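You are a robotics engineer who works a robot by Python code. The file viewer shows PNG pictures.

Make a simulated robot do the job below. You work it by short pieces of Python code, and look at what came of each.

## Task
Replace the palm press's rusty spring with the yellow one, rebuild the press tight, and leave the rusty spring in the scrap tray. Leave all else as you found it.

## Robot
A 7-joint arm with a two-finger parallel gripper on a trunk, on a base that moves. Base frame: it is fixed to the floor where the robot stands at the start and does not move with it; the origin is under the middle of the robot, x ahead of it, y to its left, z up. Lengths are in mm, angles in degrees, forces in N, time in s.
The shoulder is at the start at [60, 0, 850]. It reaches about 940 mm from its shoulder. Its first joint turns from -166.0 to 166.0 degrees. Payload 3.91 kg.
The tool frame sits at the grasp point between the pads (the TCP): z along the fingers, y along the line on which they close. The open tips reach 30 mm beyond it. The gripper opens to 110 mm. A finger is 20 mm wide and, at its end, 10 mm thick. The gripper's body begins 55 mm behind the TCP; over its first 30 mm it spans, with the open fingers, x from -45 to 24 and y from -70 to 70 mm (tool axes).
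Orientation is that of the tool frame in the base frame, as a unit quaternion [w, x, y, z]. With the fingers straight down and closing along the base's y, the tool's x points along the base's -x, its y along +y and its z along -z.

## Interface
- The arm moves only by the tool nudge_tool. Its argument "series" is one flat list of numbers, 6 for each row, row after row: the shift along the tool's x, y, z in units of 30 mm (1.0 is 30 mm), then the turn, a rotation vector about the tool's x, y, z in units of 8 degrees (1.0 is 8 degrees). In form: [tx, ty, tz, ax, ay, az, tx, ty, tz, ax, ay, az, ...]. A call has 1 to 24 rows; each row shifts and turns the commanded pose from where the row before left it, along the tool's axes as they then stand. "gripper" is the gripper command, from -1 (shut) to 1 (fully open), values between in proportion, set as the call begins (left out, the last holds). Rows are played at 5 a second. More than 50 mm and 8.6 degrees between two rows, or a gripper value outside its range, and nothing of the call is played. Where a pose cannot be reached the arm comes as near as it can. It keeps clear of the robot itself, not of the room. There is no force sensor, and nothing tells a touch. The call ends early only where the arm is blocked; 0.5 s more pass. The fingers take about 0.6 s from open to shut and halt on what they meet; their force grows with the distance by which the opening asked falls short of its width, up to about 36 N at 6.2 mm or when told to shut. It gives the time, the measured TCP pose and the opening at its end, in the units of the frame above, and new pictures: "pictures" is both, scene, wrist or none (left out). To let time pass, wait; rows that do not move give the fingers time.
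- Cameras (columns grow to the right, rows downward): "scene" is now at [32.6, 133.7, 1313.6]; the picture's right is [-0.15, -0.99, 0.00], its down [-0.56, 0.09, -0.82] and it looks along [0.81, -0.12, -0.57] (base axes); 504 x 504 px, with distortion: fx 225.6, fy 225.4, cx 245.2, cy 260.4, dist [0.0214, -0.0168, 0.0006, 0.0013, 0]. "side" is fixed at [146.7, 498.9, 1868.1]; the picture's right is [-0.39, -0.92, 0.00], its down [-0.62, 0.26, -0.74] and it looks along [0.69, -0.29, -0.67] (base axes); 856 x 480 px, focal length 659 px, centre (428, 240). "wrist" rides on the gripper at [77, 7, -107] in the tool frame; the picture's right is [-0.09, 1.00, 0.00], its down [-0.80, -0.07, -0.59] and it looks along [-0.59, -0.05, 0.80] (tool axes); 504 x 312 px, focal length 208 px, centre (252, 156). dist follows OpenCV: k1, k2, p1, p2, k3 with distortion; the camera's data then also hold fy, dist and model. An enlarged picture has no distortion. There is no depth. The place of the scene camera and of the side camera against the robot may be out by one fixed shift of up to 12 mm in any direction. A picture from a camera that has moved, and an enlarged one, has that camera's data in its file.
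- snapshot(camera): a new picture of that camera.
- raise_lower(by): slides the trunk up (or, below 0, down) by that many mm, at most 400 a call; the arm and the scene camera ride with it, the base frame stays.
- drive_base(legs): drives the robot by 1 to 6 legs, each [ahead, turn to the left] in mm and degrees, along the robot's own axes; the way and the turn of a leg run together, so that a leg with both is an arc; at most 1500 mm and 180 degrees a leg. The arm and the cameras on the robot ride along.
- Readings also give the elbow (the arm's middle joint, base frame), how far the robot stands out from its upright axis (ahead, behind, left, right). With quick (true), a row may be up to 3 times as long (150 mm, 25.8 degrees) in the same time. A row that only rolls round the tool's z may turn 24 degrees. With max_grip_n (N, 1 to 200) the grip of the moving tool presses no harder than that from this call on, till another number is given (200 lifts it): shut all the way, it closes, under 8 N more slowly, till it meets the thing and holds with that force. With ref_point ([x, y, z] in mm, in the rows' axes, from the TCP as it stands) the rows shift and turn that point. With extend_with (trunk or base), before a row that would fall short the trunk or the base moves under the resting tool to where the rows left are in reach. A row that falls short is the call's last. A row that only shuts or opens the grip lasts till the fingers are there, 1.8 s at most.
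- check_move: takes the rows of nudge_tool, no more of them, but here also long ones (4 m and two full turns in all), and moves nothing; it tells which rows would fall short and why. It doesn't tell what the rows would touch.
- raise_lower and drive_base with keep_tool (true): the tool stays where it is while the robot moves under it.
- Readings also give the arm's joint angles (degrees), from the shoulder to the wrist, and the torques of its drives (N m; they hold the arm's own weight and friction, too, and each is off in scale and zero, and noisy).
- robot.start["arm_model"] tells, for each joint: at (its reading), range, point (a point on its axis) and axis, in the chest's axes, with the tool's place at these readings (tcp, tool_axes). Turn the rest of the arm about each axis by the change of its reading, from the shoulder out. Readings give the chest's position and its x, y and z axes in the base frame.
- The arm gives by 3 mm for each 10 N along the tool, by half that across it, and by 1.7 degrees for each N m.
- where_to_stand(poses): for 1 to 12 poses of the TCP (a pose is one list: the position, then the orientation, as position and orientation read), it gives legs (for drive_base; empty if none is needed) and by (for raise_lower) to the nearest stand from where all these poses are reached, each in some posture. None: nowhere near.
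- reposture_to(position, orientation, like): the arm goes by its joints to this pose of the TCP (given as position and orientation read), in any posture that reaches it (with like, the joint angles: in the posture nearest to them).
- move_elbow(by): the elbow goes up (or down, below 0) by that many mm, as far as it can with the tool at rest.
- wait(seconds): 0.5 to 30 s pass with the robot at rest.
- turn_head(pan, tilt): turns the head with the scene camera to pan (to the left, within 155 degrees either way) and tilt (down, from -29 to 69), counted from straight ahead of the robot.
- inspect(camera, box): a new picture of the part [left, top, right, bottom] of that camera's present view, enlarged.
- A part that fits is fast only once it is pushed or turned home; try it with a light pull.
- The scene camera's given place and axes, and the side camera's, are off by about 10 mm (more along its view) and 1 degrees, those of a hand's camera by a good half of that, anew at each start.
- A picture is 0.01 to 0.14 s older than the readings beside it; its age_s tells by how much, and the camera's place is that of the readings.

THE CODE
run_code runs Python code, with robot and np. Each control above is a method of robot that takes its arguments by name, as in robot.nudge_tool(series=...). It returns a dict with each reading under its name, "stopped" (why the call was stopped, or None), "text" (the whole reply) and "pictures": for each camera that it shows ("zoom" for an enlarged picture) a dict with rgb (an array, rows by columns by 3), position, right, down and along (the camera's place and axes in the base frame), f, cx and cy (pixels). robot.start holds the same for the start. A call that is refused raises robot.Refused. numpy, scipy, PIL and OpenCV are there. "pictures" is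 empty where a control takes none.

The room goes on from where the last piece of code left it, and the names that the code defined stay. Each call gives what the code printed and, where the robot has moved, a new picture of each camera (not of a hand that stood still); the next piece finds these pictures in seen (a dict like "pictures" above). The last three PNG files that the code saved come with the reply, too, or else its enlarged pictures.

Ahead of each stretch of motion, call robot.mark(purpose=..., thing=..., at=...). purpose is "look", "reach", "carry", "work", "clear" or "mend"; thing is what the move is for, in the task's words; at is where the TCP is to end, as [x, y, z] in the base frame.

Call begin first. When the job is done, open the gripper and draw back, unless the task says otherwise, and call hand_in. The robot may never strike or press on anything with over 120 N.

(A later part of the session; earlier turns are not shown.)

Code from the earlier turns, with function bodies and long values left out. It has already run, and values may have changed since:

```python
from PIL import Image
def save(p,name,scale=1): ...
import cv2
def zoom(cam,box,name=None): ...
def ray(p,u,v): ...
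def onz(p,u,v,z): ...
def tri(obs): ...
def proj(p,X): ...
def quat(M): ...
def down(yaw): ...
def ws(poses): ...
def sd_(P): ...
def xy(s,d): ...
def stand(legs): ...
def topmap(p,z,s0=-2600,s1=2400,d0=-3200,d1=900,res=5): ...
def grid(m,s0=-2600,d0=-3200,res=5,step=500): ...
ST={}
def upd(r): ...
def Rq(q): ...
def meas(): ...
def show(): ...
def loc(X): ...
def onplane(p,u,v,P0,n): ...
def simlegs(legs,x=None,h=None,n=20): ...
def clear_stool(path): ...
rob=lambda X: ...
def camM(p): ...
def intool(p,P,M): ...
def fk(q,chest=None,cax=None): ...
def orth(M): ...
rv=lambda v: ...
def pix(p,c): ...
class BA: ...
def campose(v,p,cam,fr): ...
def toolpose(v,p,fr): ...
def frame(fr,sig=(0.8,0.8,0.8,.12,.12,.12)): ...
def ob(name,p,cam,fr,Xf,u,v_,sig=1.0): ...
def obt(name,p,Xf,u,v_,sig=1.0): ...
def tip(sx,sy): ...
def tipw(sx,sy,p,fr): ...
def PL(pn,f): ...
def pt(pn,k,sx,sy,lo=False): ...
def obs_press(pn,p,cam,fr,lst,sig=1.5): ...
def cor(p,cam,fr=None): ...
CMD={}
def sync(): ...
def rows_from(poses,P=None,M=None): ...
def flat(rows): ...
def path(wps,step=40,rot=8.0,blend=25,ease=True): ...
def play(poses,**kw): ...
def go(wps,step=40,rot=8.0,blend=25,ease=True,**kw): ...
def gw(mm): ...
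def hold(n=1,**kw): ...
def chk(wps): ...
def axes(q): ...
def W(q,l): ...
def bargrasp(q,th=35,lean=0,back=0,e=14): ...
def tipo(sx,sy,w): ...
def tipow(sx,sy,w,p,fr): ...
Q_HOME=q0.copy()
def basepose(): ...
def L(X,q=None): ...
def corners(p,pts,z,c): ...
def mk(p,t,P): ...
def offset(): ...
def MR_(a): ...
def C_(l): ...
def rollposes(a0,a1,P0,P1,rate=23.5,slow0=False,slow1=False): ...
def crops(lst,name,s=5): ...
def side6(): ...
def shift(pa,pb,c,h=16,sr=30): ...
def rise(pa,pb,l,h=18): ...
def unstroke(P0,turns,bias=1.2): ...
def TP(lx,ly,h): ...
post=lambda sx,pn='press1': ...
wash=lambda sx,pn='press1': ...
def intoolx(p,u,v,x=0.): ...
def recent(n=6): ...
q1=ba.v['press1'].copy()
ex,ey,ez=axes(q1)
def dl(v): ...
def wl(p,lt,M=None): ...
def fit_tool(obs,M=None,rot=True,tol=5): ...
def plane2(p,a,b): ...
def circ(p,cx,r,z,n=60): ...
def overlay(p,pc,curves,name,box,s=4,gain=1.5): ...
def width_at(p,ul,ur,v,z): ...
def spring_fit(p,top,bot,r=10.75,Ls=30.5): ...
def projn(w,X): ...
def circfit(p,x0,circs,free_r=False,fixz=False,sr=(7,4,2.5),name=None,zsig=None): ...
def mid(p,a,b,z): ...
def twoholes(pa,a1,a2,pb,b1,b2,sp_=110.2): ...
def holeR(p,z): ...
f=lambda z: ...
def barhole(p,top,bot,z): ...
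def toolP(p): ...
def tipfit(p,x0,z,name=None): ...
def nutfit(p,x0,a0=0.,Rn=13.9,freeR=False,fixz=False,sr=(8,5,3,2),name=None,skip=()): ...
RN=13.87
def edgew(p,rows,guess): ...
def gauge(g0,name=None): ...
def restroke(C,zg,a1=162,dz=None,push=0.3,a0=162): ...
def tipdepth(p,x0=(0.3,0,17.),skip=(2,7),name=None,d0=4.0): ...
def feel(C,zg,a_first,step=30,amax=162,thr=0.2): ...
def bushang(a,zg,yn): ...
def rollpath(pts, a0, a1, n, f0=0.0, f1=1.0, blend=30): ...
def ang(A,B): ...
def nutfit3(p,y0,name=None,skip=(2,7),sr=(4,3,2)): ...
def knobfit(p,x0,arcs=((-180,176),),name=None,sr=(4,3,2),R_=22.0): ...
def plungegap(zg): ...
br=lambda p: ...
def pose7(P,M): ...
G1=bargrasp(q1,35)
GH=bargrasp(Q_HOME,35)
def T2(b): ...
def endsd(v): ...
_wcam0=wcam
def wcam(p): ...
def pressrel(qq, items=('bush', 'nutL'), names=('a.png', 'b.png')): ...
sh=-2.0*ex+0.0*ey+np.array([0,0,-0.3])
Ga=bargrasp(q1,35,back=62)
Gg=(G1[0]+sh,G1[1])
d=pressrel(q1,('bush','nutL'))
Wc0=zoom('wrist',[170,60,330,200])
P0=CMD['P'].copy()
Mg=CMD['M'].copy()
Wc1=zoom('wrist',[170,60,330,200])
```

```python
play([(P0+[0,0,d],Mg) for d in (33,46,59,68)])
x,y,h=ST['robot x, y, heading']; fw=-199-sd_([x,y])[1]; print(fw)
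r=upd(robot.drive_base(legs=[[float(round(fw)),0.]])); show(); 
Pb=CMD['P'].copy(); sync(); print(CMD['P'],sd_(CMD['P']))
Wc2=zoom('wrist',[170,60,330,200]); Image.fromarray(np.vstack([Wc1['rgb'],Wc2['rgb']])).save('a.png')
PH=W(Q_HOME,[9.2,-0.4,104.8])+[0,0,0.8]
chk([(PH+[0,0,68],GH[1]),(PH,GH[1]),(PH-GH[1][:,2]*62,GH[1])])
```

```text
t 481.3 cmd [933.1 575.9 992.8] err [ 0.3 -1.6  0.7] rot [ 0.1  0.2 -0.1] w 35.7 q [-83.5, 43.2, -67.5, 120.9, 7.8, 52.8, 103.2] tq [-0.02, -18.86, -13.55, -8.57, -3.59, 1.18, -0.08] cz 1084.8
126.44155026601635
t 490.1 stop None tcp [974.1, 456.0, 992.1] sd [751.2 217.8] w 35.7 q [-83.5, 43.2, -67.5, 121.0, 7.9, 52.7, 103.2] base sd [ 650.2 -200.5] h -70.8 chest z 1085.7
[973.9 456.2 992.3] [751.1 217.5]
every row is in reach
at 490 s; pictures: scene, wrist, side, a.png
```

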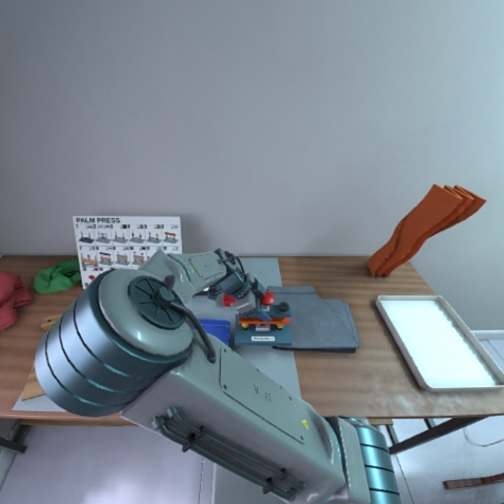

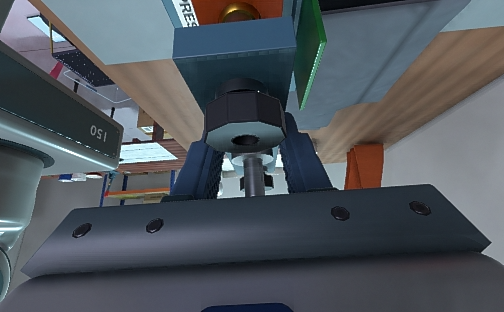

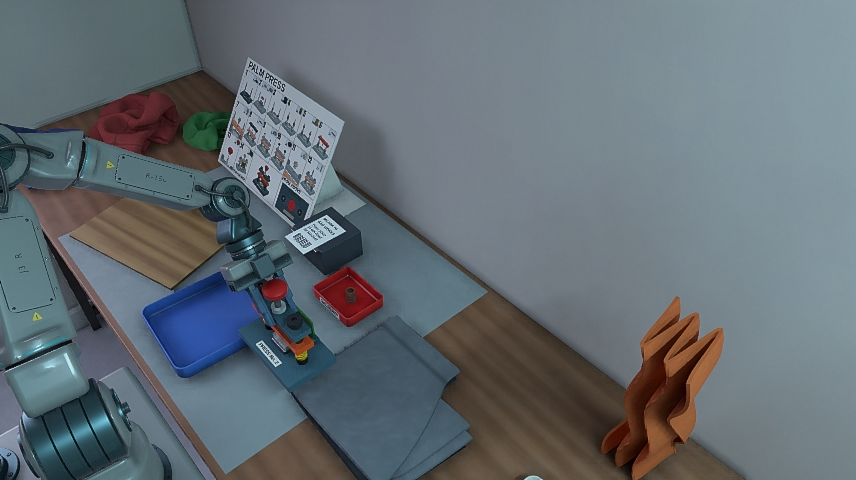

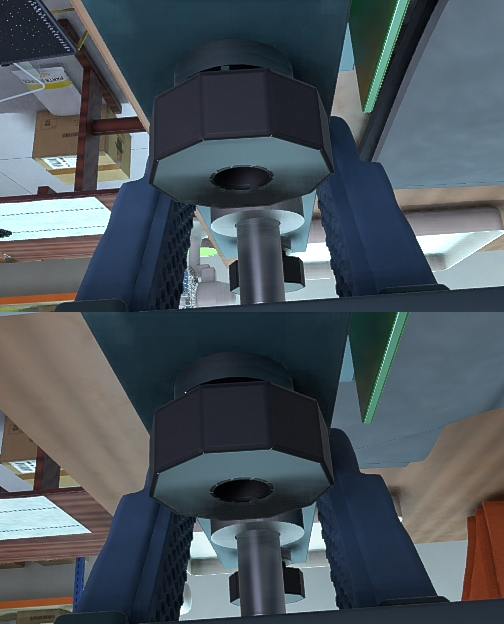

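```python
go([(PH+[0,0,69],GH[1]),(PH+[0,0,15],GH[1])],step=26,blend=18)
Wc3=zoom('wrist',[170,60,330,200])
Sh=zoom('side',[430,330,620,480],'s.png')
for nm in ('S0','S8','S10','S11','S12','S13'):
    p=globals()[nm]; print(nm,type(p), list(p.keys())[:4] if isinstance(p,dict) else '', p.get('f') if isinstance(p,dict) else '')
Image.fromarray(robot.start['pictures']['side']['rgb']).save('a.png')
```

```text
t 495.7 cmd [760.5  17.5 939.5] err [ 2.6 -1.1  2.4] rot [0.1 0.1 0.2] w 35.7 q [-2.7, 76.5, -48.6, 35.1, 13.0, 69.6, 78.8] tq [-0.35, -51.8, -13.66, -12.94, -4.17, -0.84, -0.14] cz 1084.7
S0 <class 'dict'> ['scene', 'wrist', 'side'] None
S8 <class 'dict'> ['position', 'right', 'down', 'along'] 2260.8
S10 <class 'dict'> ['position', 'right', 'down', 'along'] 2260.8
S11 <class 'dict'> ['position', 'right', 'down', 'along'] 1978.2
S12 <class 'dict'> ['position', 'right', 'down', 'along'] 1978.2
S13 <class 'dict'> ['position', 'right', 'down', 'along'] 2260.8
at 496 s; pictures: scene, wrist, side, s.png, a.png
```

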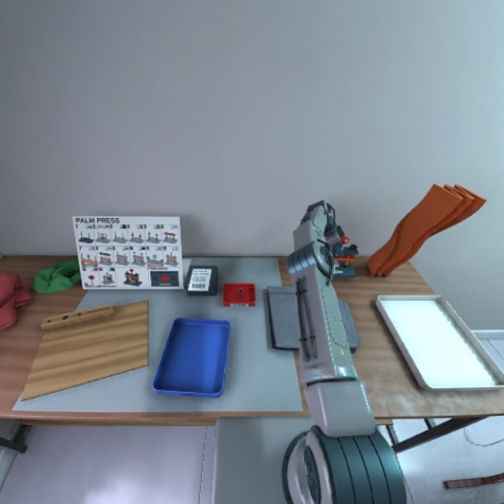

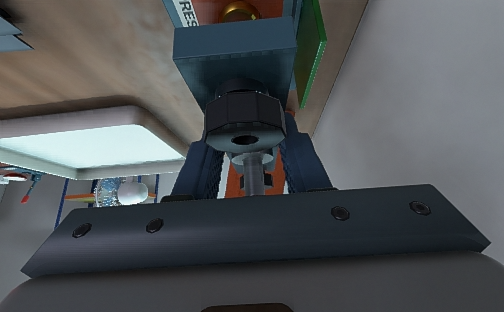

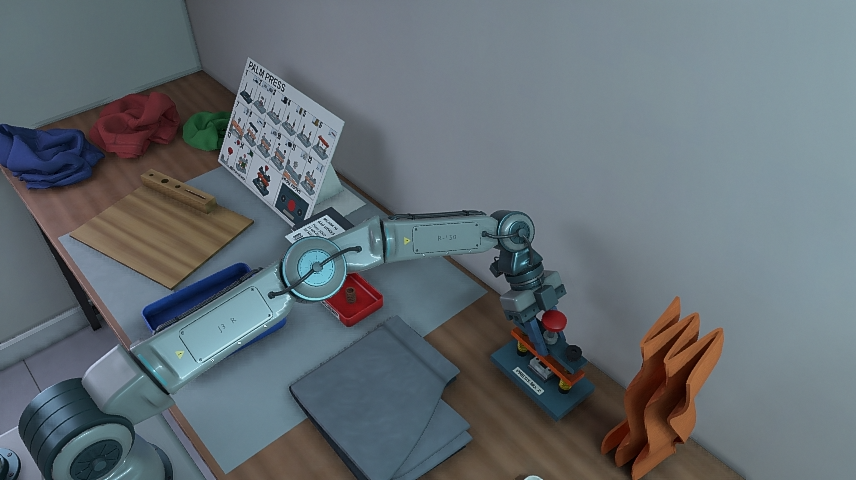

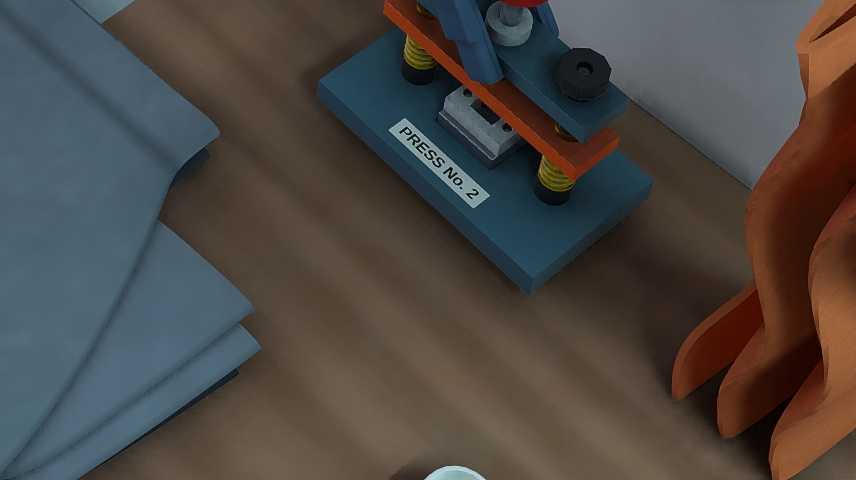

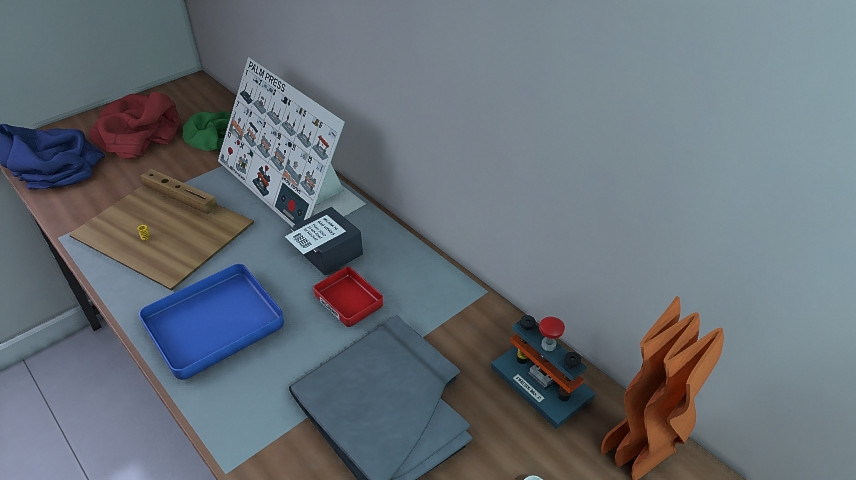

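```python
P0=CMD['P'].copy(); P1=np.r_[P0[:2]+[-1.2,0.5],918.0]
play([(P0+(P1-P0)*f,GH[1]) for f in (0.25,0.5,0.68,0.8,0.9,1.0)])
a0=robot.start['pictures']['side']['rgb']; a1=robot.snapshot(camera='side')['pictures']['side']['rgb']
cr=lambda a_:cv2.resize(np.clip(255*(a_[300:440,475:615]/255.*1.4)**0.8,0,255).astype(np.uint8),(560,560),interpolation=cv2.INTER_CUBIC)
Image.fromarray(np.hstack([cr(a0),cr(a1)])).save('a.png')
```

```text
t 497.1 cmd [759.3  18.  918. ] err [4.5 0.5 7.2] rot [-0.3  0.6  0.6] w 36.0 q [-3.6, 77.4, -48.7, 37.1, 12.7, 67.2, 79.7] tq [3.09, -44.02, -12.54, -9.18, -3.47, -0.21, -0.03] cz 1086.1
at 497 s; pictures: scene, wrist, side, a.png
```

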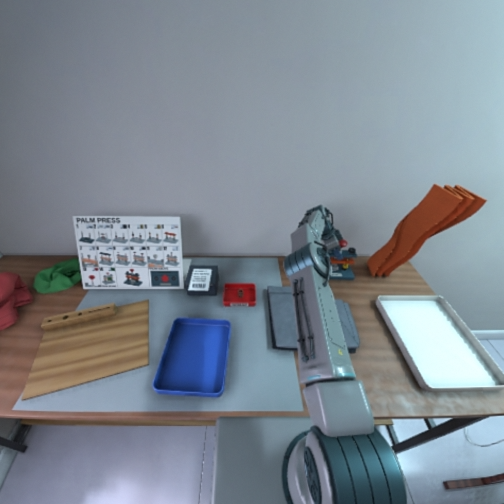

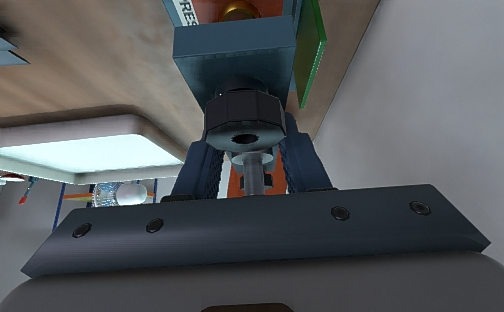

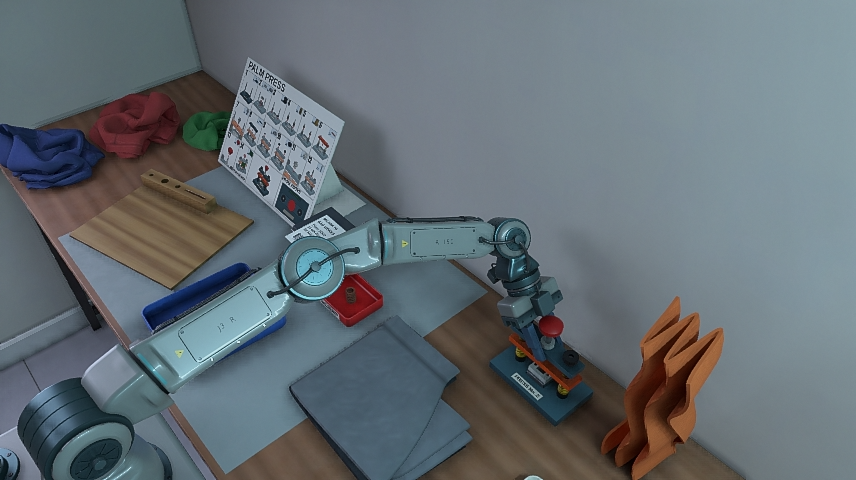

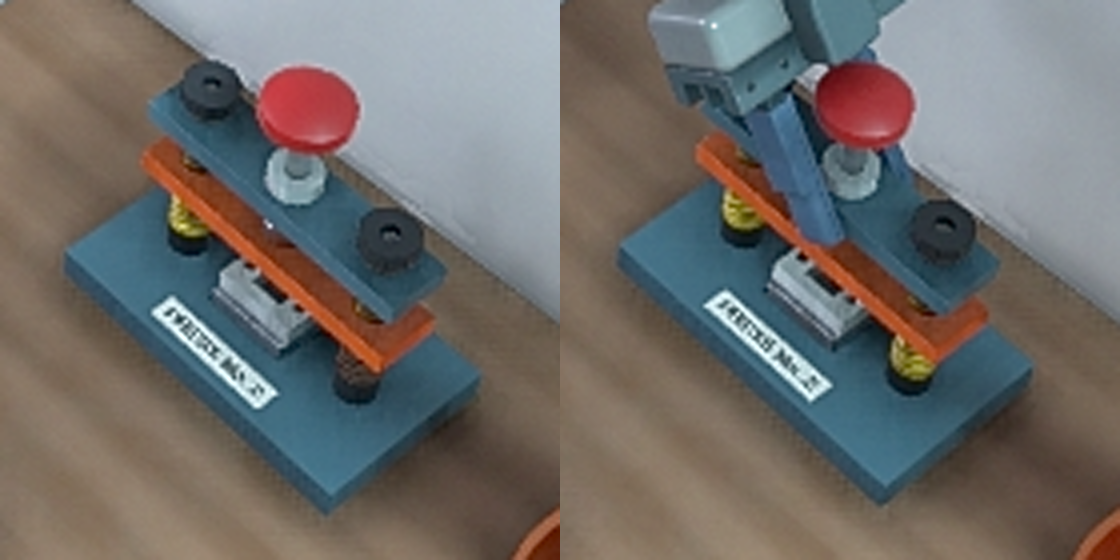

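```python
Sa=zoom('side',[475,340,615,440])
P0=CMD['P'].copy(); P1=P0+[1.5,0,-4]
play([(P0+(P1-P0)*f,GH[1]) for f in (0.5,1.0)])
Sb=zoom('side',[475,340,615,440],'s.png')
g0=cv2.cvtColor(Sa['rgb'],cv2.COLOR_RGB2GRAY); g1=cv2.cvtColor(Sb['rgb'],cv2.COLOR_RGB2GRAY)
pts0=cv2.goodFeaturesToTrack(g0,25,0.03,25); pts1,st_,_=cv2.calcOpticalFlowPyrLK(g0,g1,pts0,None)
for u,v in zip(pts0[:,0],pts1[:,0]): print(u.round(0),(v-u).round(1),end='; ')
print(Sa['f'])
```

```text
t 497.7 cmd [760.8  18.  914. ] err [ 3.2  0.6 11. ] rot [-0.4  0.6  0.6] w 35.9 q [-3.5, 77.6, -48.6, 36.6, 12.7, 67.4, 79.8] tq [1.83, -40.11, -10.36, -8.33, -2.74, -0.22, 0.04] cz 1085.4
[303. 185.] [-0.2  0.4]; [348. 236.] [-0.2  0.3]; [375. 259.] [-0.1  0.2]; [320. 208.] [-0.2  0.3]; [266. 174.] [-0.2  0.4]; [417. 269.] [-0.2  0.1]; [393. 288.] [-0.2  0.1]; [342. 147.] [-0.3  0.3]; [290. 156.] [-0.2  0.4]; [421. 216.] [-0.2  0.1]; [418. 164.] [-0.1  0.3]; [388. 121.] [-0.2  0.2]; [292.  32.] [-0.3  0.6]; [495. 209.] [-0.3 -0.2]; [446. 172.] [-0.3  0. ]; [489. 235.] [-0.2  0.1]; [544. 244.] [-0.4 -0.1]; [546. 186.] [-0.4 -0.3]; [375. 176.] [3.3 3.3]; [475.  14.] [-0.7 -0.1]; [516. 172.] [-0.5 -0.3]; 3165.1
at 498 s; pictures: scene, wrist, side, s.png
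```

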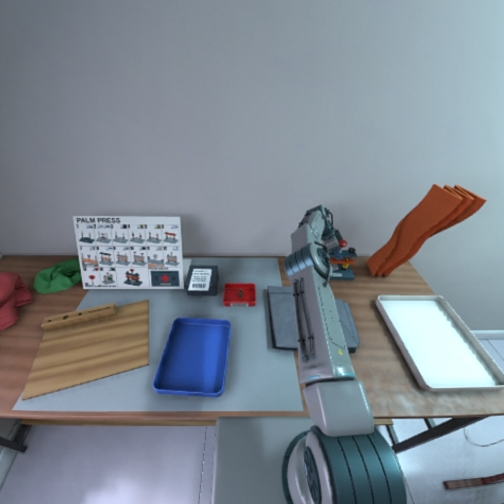

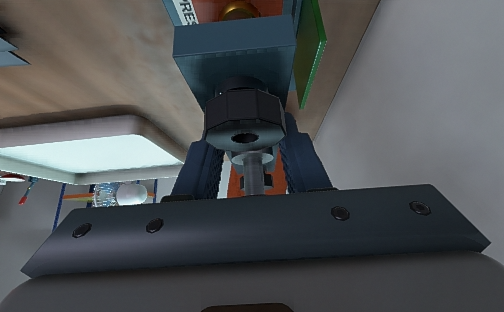

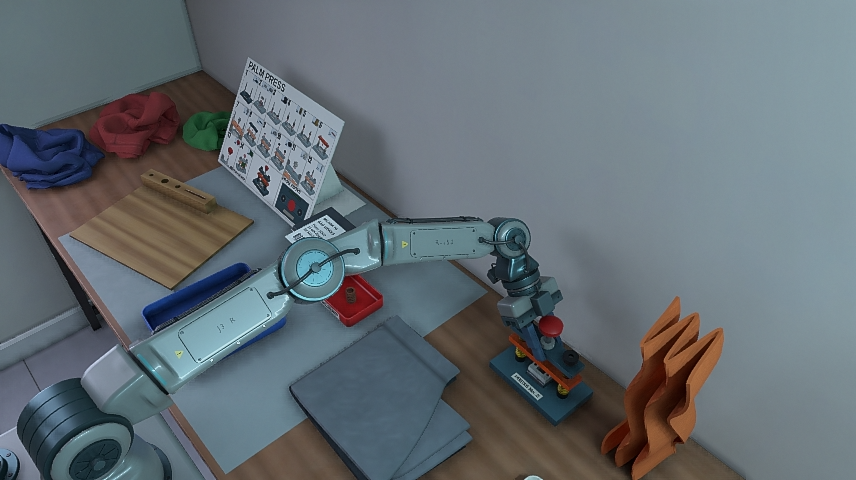

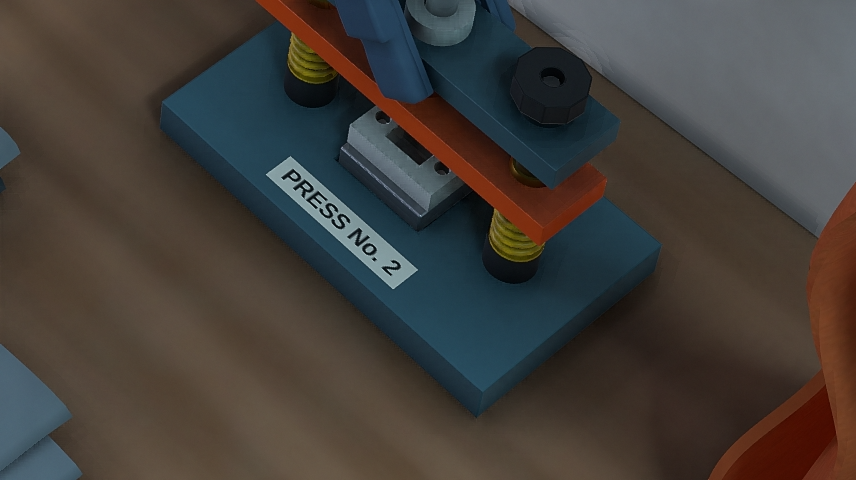

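```python
P0=CMD['P']+[2.5,0.4,9.0]; Mh=GH[1]
mk('clear','palm press',P0-Mh[:,2]*70+[0,0,70]-ey*110)
play([(P0,Mh),(P0,Mh)],gripper=gw(70))
assert ST['width']>65
Pb=P0-Mh[:,2]*70
Pe=Pb+[0,0,70]-ey*110
go([(Pb,Mh),(Pb+[0,0,45],Mh),(Pe,Mh)],step=30,blend=22)
Sf=zoom('side',[465,300,635,440],'s.png')
a1=robot.snapshot(camera='side')['pictures']['side']['rgb']
Image.fromarray(np.vstack([a0,a1])).save('a.png')
Sr=zoom('side',[300,255,400,335],'b.png')
```

```text
t 498.6 cmd [763.3  18.4 923. ] err [-0.1  1.9  5.6] rot [-0.3 -0.3 -0. ] w 69.6 q [-3.1, 77.4, -48.2, 36.0, 12.9, 68.2, 79.7] tq [-0.57, -28.11, -4.97, -6.02, -0.64, -0.03, -0.1] cz 1085.6
t 501.6 cmd [ 766.1  133.7 1050.3] err [ 1.6 -1.2  2.4] rot [-0.3 -0.1  0.1] w 69.6 q [-22.2, 53.0, -55.3, 76.0, 8.4, 57.9, 73.5] tq [-0.26, -22.09, -6.71, -5.69, -0.6, -0.07, -0.1] cz 1085.9
at 502 s; pictures: scene, wrist, side, s.png, a.png, b.png
```

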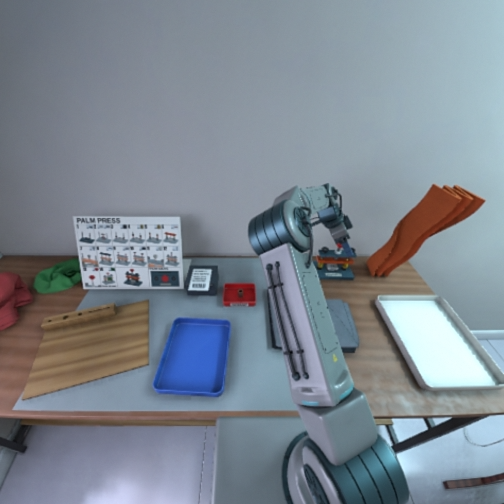

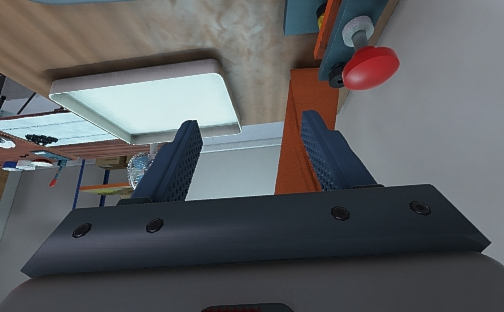

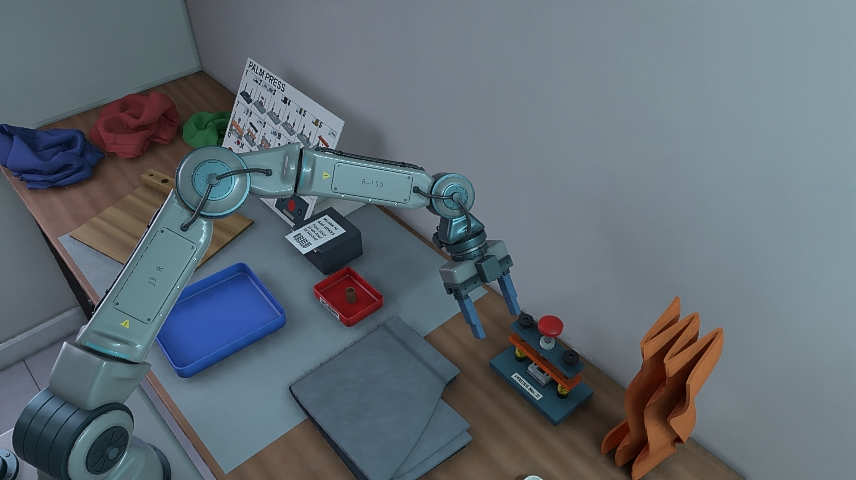

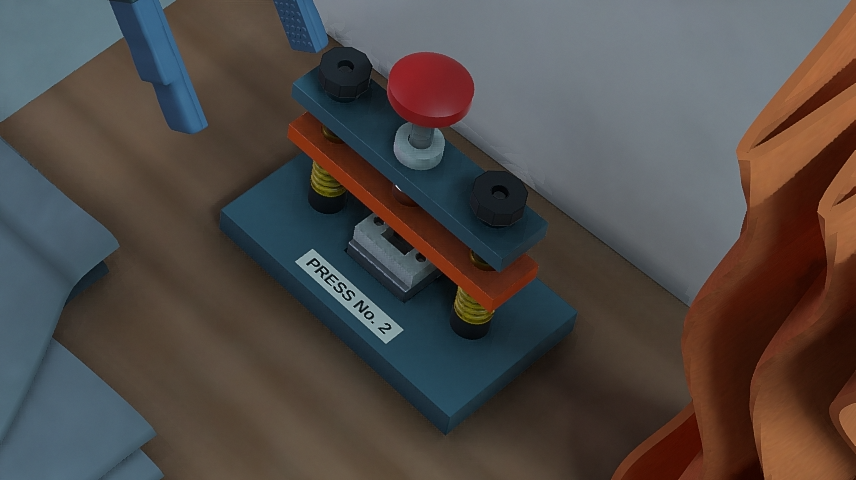

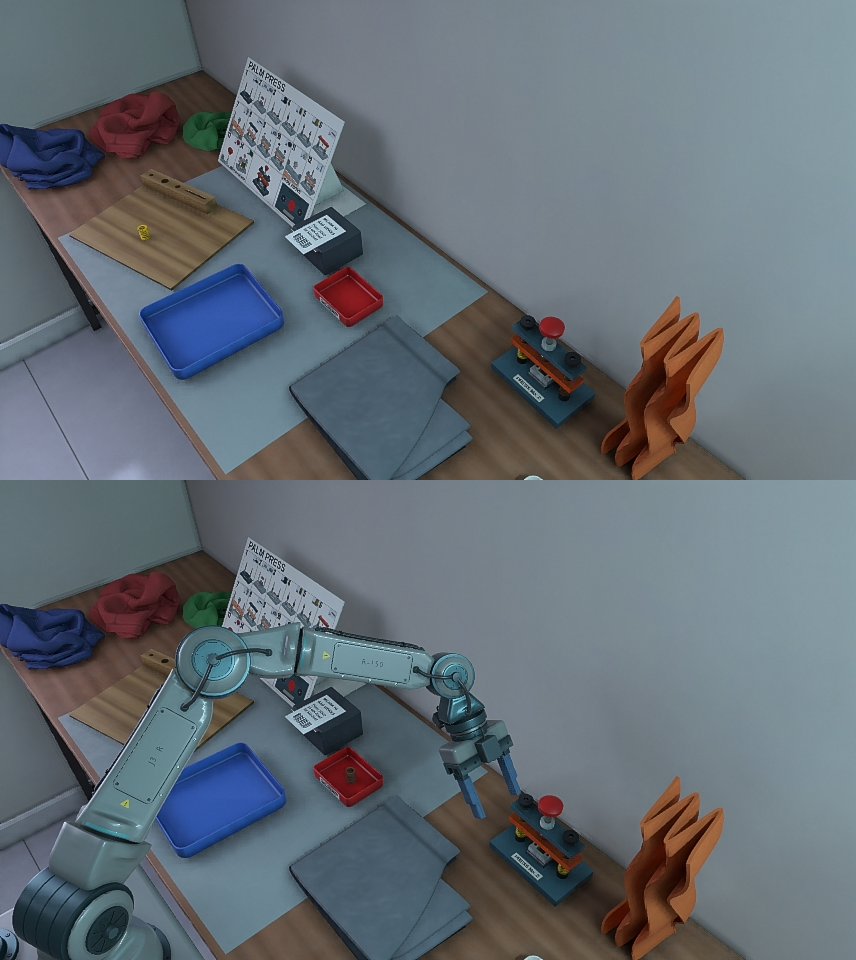

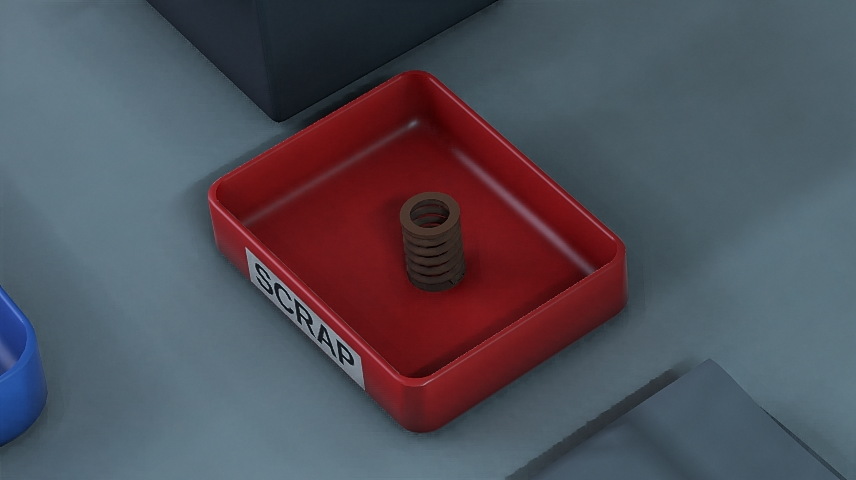

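```python
Hf=zoom('scene',[296,218,380,302]); Image.fromarray(np.clip(255*(Hf['rgb']/255.*1.4)**0.8,0,255).astype(np.uint8)).resize((900,900),Image.BICUBIC).save('a.png')
Wf=zoom('wrist',[270,0,420,95]); Image.fromarray(np.clip(255*(Wf['rgb'][::-1,::-1]/255.*1.4)**0.8,0,255).astype(np.uint8)).resize((1008,624),Image.BICUBIC).save('b.png')
print(ST['width'],np.linalg.norm(np.array(ST['position'])-W(Q_HOME,[0,0,155])))
```

```text
69.6 142.77967004173078
at 502 s; pictures: a.png, b.png
```

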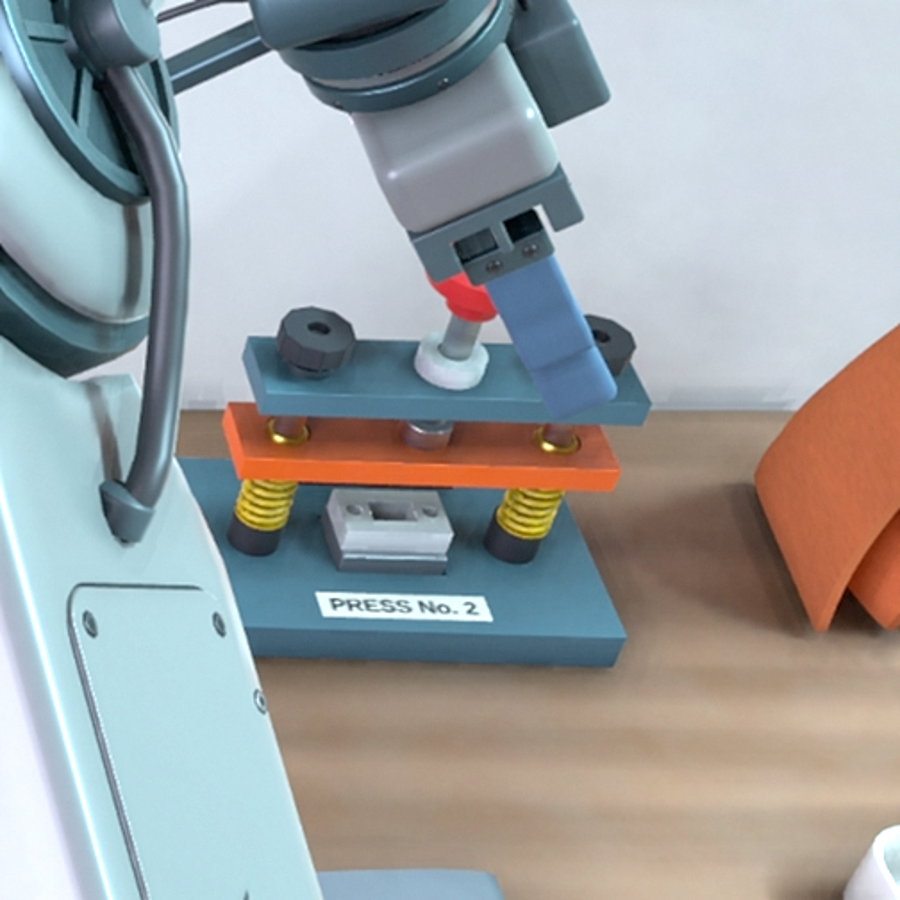

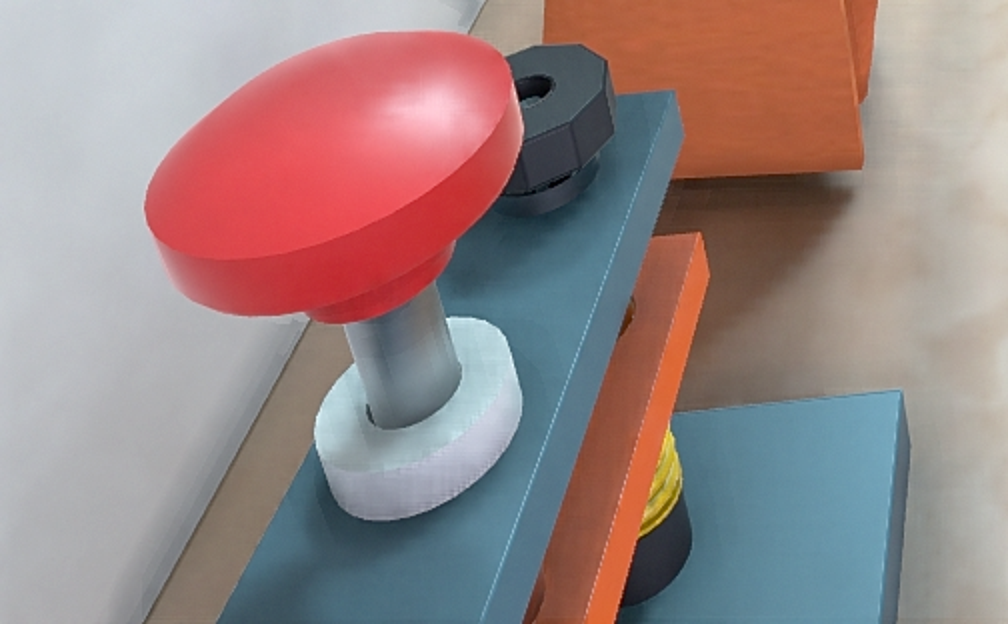

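Request:
hand_in()

```text
Handed in.
```

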